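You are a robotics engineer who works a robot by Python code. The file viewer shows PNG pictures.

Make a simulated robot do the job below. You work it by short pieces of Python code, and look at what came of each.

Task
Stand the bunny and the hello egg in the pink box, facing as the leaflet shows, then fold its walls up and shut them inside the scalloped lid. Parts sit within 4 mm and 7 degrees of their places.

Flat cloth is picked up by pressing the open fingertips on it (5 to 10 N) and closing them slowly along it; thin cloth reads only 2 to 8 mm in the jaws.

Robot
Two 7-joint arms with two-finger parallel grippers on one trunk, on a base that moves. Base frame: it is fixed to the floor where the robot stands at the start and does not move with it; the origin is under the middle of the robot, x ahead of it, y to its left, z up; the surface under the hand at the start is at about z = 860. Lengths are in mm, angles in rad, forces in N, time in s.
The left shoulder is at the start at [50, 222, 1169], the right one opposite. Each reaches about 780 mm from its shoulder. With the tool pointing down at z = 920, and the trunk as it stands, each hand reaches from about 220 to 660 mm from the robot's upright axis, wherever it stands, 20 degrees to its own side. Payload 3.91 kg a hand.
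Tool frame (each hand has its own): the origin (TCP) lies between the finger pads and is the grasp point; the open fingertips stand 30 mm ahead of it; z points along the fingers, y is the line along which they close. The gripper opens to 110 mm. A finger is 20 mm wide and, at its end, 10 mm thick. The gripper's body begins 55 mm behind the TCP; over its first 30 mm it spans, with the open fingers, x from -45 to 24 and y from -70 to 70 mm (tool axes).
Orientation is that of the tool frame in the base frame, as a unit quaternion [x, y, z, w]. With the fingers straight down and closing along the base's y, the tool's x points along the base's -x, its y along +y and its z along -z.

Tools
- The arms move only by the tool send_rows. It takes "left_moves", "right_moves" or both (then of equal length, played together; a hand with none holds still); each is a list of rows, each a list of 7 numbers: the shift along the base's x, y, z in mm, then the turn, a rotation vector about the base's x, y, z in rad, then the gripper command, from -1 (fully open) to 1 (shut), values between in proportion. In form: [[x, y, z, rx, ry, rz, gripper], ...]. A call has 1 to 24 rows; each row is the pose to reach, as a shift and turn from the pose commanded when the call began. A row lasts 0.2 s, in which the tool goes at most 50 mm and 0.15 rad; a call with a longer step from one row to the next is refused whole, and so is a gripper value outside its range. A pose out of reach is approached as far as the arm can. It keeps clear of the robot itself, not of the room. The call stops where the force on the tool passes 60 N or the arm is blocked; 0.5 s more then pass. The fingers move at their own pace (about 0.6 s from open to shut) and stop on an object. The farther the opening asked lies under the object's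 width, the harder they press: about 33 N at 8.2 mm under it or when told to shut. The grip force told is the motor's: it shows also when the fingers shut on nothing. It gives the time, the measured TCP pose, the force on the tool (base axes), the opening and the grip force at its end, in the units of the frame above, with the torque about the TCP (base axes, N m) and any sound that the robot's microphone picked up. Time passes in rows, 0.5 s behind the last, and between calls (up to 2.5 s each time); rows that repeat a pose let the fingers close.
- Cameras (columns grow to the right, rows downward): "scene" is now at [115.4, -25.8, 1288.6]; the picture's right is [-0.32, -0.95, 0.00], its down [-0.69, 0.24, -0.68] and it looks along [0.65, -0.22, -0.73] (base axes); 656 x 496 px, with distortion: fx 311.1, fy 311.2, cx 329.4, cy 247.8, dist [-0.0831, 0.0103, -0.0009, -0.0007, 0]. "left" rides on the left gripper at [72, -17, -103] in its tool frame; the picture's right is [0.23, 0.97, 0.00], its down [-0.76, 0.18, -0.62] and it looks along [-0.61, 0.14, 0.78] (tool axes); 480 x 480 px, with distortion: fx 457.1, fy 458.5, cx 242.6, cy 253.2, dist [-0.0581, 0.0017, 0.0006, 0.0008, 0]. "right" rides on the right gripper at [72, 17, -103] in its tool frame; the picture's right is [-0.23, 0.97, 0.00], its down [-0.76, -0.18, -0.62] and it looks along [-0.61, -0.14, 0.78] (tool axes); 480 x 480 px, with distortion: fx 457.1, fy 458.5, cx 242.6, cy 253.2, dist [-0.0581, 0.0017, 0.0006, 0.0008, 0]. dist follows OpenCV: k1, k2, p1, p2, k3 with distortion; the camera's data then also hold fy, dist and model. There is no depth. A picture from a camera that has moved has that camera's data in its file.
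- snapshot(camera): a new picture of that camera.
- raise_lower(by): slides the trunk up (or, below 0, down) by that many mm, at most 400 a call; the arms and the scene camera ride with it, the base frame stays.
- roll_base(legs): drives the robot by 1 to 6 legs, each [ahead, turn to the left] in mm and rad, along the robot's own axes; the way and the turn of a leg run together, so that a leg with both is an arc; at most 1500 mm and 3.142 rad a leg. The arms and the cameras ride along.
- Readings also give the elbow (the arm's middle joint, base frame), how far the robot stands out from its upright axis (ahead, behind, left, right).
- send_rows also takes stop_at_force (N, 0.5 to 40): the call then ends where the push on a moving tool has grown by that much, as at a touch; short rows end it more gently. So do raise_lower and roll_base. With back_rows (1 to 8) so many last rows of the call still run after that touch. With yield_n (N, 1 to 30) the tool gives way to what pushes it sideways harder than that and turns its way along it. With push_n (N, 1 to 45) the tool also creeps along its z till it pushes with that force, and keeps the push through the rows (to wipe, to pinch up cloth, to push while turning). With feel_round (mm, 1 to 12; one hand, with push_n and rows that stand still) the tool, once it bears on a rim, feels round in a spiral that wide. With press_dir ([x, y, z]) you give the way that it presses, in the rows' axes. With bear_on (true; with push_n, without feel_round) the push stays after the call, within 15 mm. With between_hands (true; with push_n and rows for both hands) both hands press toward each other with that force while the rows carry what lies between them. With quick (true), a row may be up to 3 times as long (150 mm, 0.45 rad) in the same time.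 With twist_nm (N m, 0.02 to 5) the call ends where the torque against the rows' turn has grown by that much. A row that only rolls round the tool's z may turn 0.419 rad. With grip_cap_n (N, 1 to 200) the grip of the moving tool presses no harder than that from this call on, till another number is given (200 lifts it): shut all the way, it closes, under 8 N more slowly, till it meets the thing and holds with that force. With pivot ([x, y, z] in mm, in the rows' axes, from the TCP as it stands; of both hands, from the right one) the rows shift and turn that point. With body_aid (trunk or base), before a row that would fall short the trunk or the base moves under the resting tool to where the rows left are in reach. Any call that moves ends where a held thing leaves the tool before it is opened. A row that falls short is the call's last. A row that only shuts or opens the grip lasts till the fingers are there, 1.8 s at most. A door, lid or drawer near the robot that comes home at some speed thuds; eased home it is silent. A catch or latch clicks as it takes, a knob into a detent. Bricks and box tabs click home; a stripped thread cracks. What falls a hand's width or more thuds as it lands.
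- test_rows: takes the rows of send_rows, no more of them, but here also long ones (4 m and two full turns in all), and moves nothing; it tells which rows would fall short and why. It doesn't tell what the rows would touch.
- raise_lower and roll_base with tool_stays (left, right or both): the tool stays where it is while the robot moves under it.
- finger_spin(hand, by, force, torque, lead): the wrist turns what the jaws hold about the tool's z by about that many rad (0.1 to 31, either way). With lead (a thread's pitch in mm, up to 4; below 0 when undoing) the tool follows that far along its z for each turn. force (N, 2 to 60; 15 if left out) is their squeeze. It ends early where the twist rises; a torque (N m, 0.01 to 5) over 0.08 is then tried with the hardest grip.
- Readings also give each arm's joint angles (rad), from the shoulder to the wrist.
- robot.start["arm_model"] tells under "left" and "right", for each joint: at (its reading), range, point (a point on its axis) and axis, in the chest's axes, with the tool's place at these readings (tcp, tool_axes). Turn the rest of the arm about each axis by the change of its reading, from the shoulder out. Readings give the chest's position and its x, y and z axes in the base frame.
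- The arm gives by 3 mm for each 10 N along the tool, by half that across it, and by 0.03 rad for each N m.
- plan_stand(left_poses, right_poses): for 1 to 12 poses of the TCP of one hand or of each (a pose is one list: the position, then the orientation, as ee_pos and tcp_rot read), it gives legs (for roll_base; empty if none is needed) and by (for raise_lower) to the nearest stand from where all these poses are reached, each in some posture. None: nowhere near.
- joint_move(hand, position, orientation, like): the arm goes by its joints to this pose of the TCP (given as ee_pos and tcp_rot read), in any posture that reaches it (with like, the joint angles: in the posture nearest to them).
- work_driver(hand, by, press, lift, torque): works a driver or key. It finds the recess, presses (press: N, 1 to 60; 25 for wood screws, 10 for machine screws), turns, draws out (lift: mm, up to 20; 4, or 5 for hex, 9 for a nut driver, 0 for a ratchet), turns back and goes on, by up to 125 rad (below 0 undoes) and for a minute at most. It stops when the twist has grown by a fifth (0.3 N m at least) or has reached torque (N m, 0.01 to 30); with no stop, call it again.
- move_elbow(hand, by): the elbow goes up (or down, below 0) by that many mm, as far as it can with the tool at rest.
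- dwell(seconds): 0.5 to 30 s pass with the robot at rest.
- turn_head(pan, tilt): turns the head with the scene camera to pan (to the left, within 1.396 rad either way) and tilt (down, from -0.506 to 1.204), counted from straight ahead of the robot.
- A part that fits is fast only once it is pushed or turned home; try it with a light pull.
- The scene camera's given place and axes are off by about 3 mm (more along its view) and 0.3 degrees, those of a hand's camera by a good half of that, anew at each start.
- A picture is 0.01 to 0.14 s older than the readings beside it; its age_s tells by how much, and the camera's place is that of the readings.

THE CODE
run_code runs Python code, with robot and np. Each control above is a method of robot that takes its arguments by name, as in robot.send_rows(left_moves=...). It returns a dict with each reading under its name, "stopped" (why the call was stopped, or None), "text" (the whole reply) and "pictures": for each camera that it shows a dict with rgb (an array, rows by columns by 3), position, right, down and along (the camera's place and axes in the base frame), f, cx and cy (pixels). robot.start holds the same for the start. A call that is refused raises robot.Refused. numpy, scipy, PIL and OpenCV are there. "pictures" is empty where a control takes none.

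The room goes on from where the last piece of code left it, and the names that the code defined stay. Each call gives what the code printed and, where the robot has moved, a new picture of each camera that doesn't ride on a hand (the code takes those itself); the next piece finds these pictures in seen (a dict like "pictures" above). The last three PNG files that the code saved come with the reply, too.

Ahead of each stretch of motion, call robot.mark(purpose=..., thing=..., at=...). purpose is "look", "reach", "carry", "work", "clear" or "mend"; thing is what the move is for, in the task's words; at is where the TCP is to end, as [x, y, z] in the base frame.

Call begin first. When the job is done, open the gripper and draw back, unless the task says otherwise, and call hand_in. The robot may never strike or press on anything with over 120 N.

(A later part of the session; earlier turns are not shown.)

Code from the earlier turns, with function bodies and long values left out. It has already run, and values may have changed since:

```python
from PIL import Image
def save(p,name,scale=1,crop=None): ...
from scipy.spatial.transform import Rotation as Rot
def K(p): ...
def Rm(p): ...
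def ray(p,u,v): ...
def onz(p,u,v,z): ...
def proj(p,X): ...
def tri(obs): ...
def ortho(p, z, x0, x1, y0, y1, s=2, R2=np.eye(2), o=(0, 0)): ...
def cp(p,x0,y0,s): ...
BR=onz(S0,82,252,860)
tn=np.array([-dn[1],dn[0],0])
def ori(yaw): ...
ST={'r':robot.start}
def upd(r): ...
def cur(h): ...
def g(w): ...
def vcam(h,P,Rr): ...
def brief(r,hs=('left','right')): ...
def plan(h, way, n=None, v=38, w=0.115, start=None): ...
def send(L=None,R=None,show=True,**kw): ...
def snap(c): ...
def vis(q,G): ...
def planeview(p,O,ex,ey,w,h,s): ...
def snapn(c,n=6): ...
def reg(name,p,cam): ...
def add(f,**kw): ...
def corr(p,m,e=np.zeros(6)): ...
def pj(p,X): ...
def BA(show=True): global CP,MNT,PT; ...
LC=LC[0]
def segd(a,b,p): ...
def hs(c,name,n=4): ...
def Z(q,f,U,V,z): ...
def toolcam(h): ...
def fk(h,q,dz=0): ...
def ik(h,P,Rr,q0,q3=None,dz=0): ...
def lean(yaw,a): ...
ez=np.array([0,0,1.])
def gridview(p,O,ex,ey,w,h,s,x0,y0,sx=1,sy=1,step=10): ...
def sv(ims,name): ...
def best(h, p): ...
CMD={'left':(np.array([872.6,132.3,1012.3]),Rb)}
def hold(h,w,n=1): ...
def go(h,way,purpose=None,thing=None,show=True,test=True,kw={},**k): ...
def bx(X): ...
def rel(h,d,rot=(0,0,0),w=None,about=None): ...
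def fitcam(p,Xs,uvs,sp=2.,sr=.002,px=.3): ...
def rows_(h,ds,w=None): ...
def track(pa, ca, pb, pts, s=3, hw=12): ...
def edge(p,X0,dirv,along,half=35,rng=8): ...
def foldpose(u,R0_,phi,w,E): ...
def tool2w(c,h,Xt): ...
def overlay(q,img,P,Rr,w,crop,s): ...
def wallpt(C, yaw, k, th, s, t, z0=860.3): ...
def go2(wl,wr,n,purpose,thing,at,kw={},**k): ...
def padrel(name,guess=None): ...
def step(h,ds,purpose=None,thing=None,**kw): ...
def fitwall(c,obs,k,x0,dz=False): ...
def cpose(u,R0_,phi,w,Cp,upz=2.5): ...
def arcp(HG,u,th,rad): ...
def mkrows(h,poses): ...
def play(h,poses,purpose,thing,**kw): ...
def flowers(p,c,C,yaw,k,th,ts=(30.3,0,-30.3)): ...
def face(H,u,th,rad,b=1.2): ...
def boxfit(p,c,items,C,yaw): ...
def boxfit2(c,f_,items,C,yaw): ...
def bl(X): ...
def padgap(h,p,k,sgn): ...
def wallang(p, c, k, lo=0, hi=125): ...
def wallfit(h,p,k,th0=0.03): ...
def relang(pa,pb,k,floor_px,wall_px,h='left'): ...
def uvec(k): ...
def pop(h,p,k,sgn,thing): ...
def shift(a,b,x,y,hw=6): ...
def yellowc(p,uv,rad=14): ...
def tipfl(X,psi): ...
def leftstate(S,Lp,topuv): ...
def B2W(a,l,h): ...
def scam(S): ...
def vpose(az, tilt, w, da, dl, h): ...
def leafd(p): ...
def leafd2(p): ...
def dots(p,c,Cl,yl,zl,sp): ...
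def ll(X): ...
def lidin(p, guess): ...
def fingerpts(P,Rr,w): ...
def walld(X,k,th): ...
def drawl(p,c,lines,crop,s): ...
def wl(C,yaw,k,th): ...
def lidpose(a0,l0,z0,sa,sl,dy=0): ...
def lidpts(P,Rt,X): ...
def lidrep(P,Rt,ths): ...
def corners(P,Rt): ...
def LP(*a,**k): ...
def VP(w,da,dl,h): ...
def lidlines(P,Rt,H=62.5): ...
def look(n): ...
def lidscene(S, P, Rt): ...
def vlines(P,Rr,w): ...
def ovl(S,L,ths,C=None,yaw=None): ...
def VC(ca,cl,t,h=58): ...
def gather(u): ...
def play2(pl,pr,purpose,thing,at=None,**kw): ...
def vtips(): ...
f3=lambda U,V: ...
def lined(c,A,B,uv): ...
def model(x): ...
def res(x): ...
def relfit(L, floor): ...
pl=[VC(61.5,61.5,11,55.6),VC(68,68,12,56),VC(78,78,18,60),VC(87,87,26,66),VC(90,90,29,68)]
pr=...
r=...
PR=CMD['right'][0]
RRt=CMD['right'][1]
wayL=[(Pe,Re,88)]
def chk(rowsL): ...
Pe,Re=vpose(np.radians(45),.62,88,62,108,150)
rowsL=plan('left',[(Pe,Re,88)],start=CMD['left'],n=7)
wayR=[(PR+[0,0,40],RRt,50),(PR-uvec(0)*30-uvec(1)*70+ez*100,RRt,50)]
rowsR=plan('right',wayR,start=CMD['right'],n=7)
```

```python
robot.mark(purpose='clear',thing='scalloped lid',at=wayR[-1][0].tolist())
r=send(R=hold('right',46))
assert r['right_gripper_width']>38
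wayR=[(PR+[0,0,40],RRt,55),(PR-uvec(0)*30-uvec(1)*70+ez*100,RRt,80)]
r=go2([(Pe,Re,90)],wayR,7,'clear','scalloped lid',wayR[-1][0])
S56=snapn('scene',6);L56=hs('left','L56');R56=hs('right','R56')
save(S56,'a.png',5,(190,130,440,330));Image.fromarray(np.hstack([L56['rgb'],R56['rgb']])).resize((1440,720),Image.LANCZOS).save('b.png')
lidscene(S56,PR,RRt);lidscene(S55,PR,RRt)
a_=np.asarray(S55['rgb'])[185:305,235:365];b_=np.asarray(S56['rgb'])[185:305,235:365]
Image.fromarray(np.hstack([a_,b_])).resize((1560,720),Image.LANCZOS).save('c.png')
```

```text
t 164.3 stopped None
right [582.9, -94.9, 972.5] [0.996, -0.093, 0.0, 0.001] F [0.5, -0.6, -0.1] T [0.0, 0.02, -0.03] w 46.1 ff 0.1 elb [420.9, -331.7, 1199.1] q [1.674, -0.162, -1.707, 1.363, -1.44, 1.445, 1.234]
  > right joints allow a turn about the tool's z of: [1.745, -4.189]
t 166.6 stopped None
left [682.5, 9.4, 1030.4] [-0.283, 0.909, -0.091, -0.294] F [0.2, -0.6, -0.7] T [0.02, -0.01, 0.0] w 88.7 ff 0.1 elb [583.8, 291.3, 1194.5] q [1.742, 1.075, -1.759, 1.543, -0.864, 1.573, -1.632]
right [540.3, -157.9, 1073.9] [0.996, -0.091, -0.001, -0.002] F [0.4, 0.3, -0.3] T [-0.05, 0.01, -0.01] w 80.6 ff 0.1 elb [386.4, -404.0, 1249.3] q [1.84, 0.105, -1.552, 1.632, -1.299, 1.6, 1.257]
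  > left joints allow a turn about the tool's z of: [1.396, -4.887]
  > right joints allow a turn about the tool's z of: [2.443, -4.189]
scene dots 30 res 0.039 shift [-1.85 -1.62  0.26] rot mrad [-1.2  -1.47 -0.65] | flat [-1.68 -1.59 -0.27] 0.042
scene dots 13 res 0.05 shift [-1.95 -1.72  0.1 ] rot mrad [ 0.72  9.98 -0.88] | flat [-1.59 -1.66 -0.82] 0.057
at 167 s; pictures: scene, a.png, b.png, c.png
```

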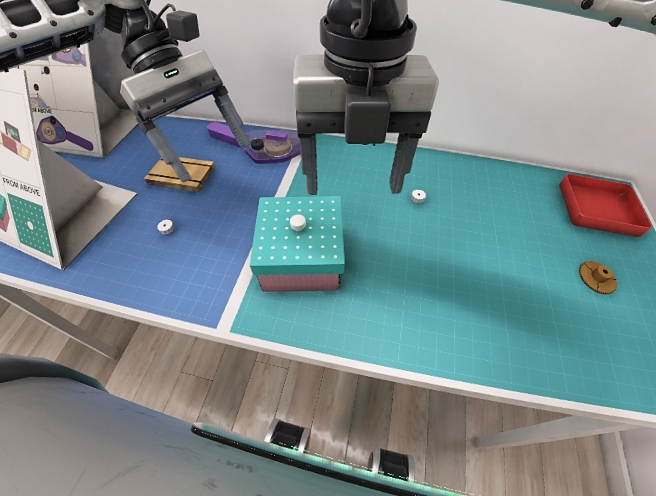

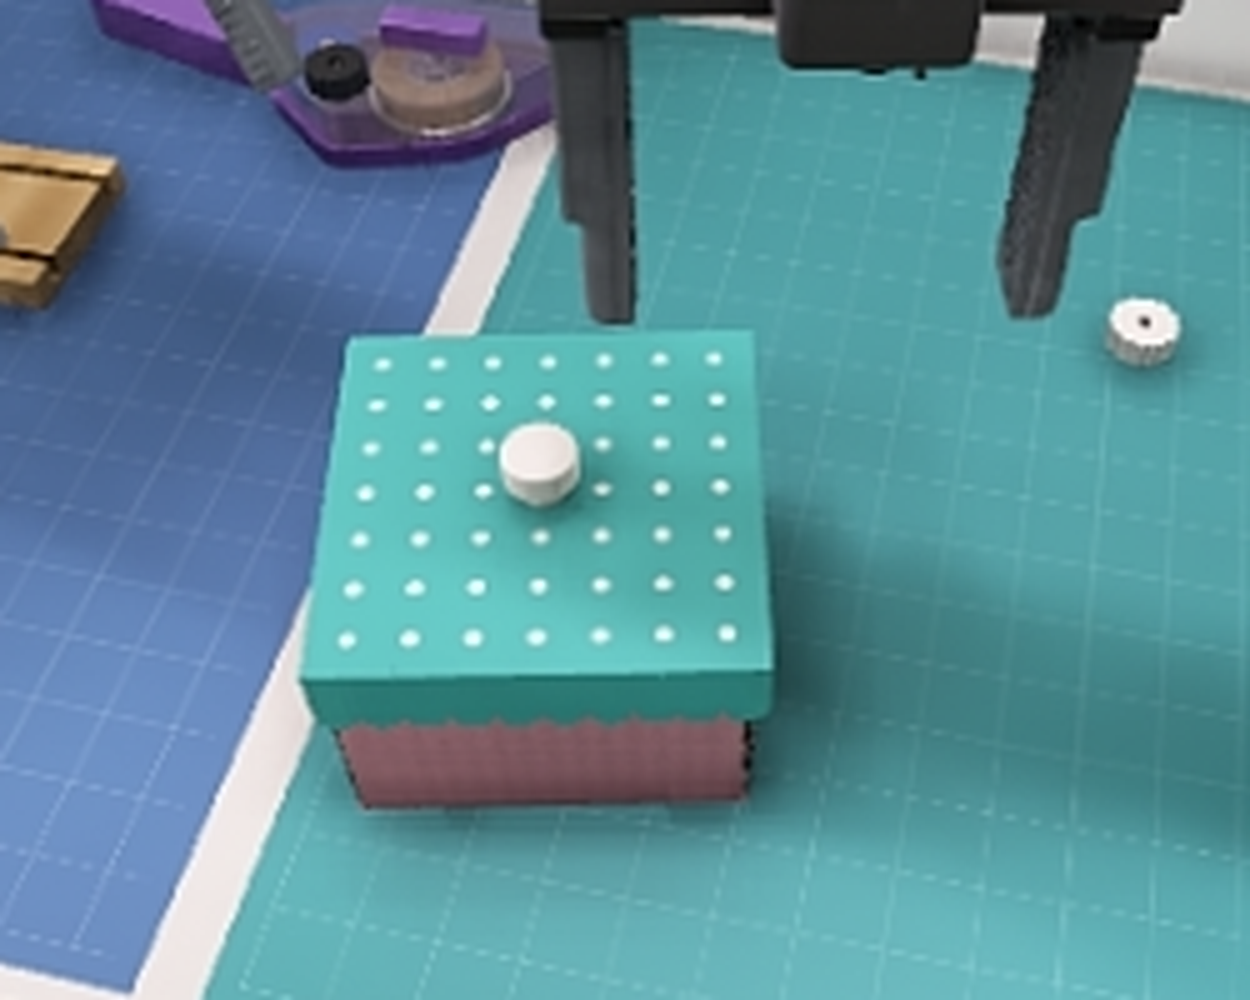

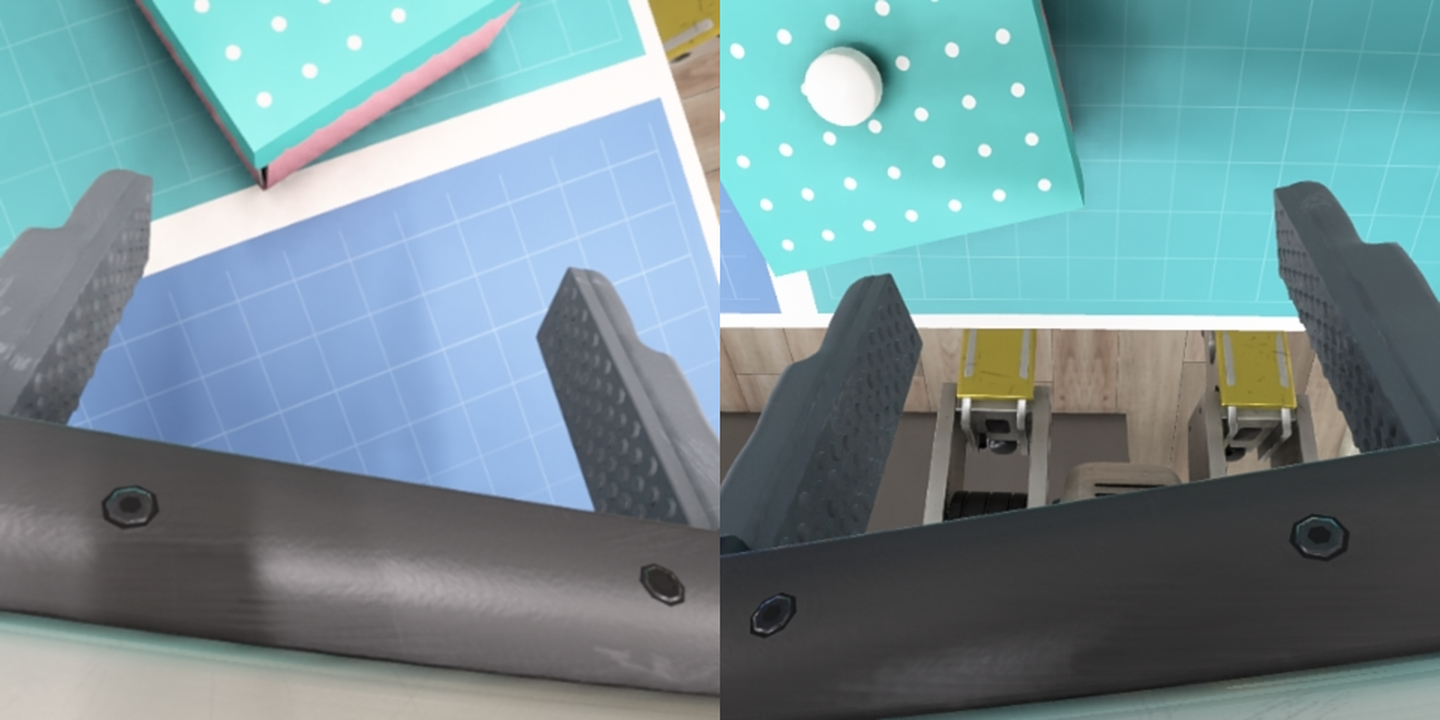

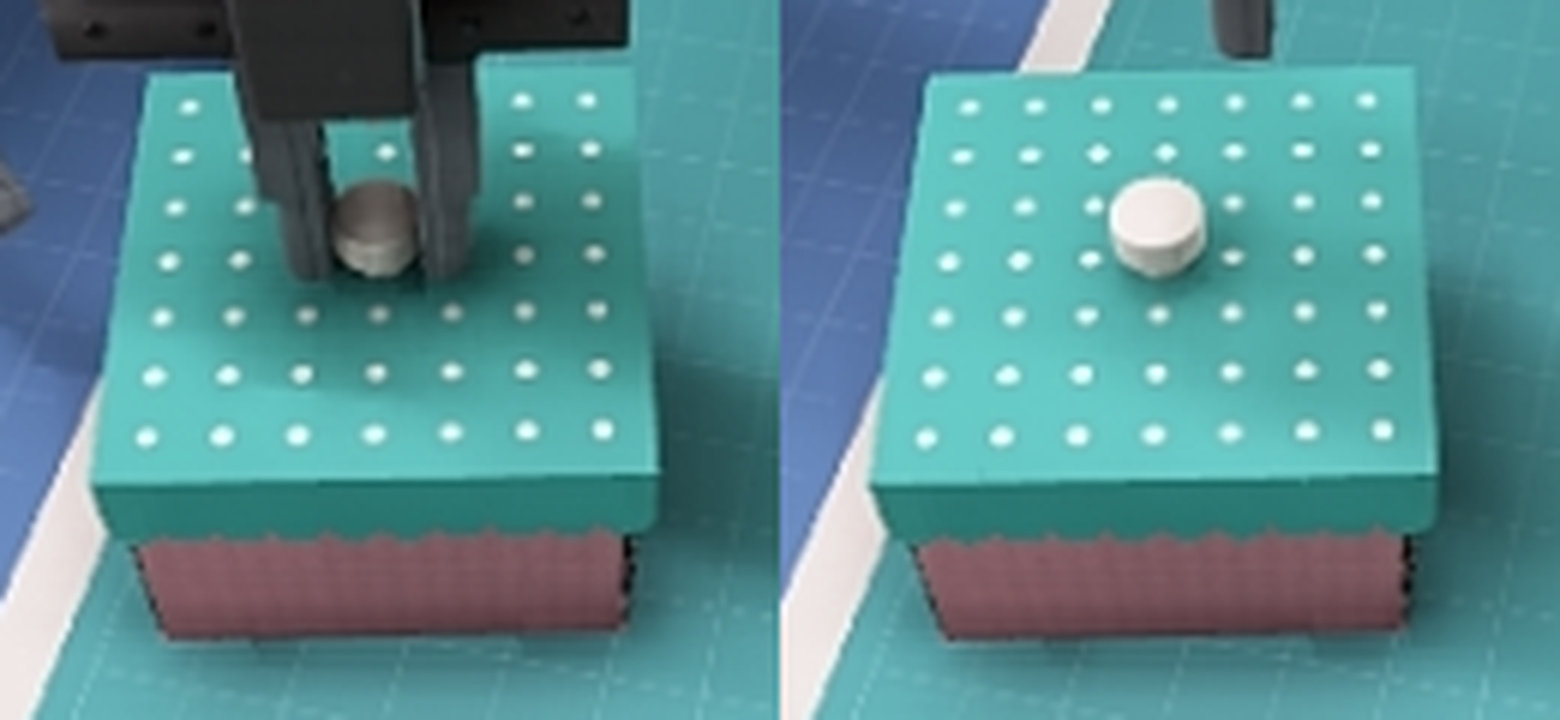

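Request:
hand_in()

```text
Handed in.
```

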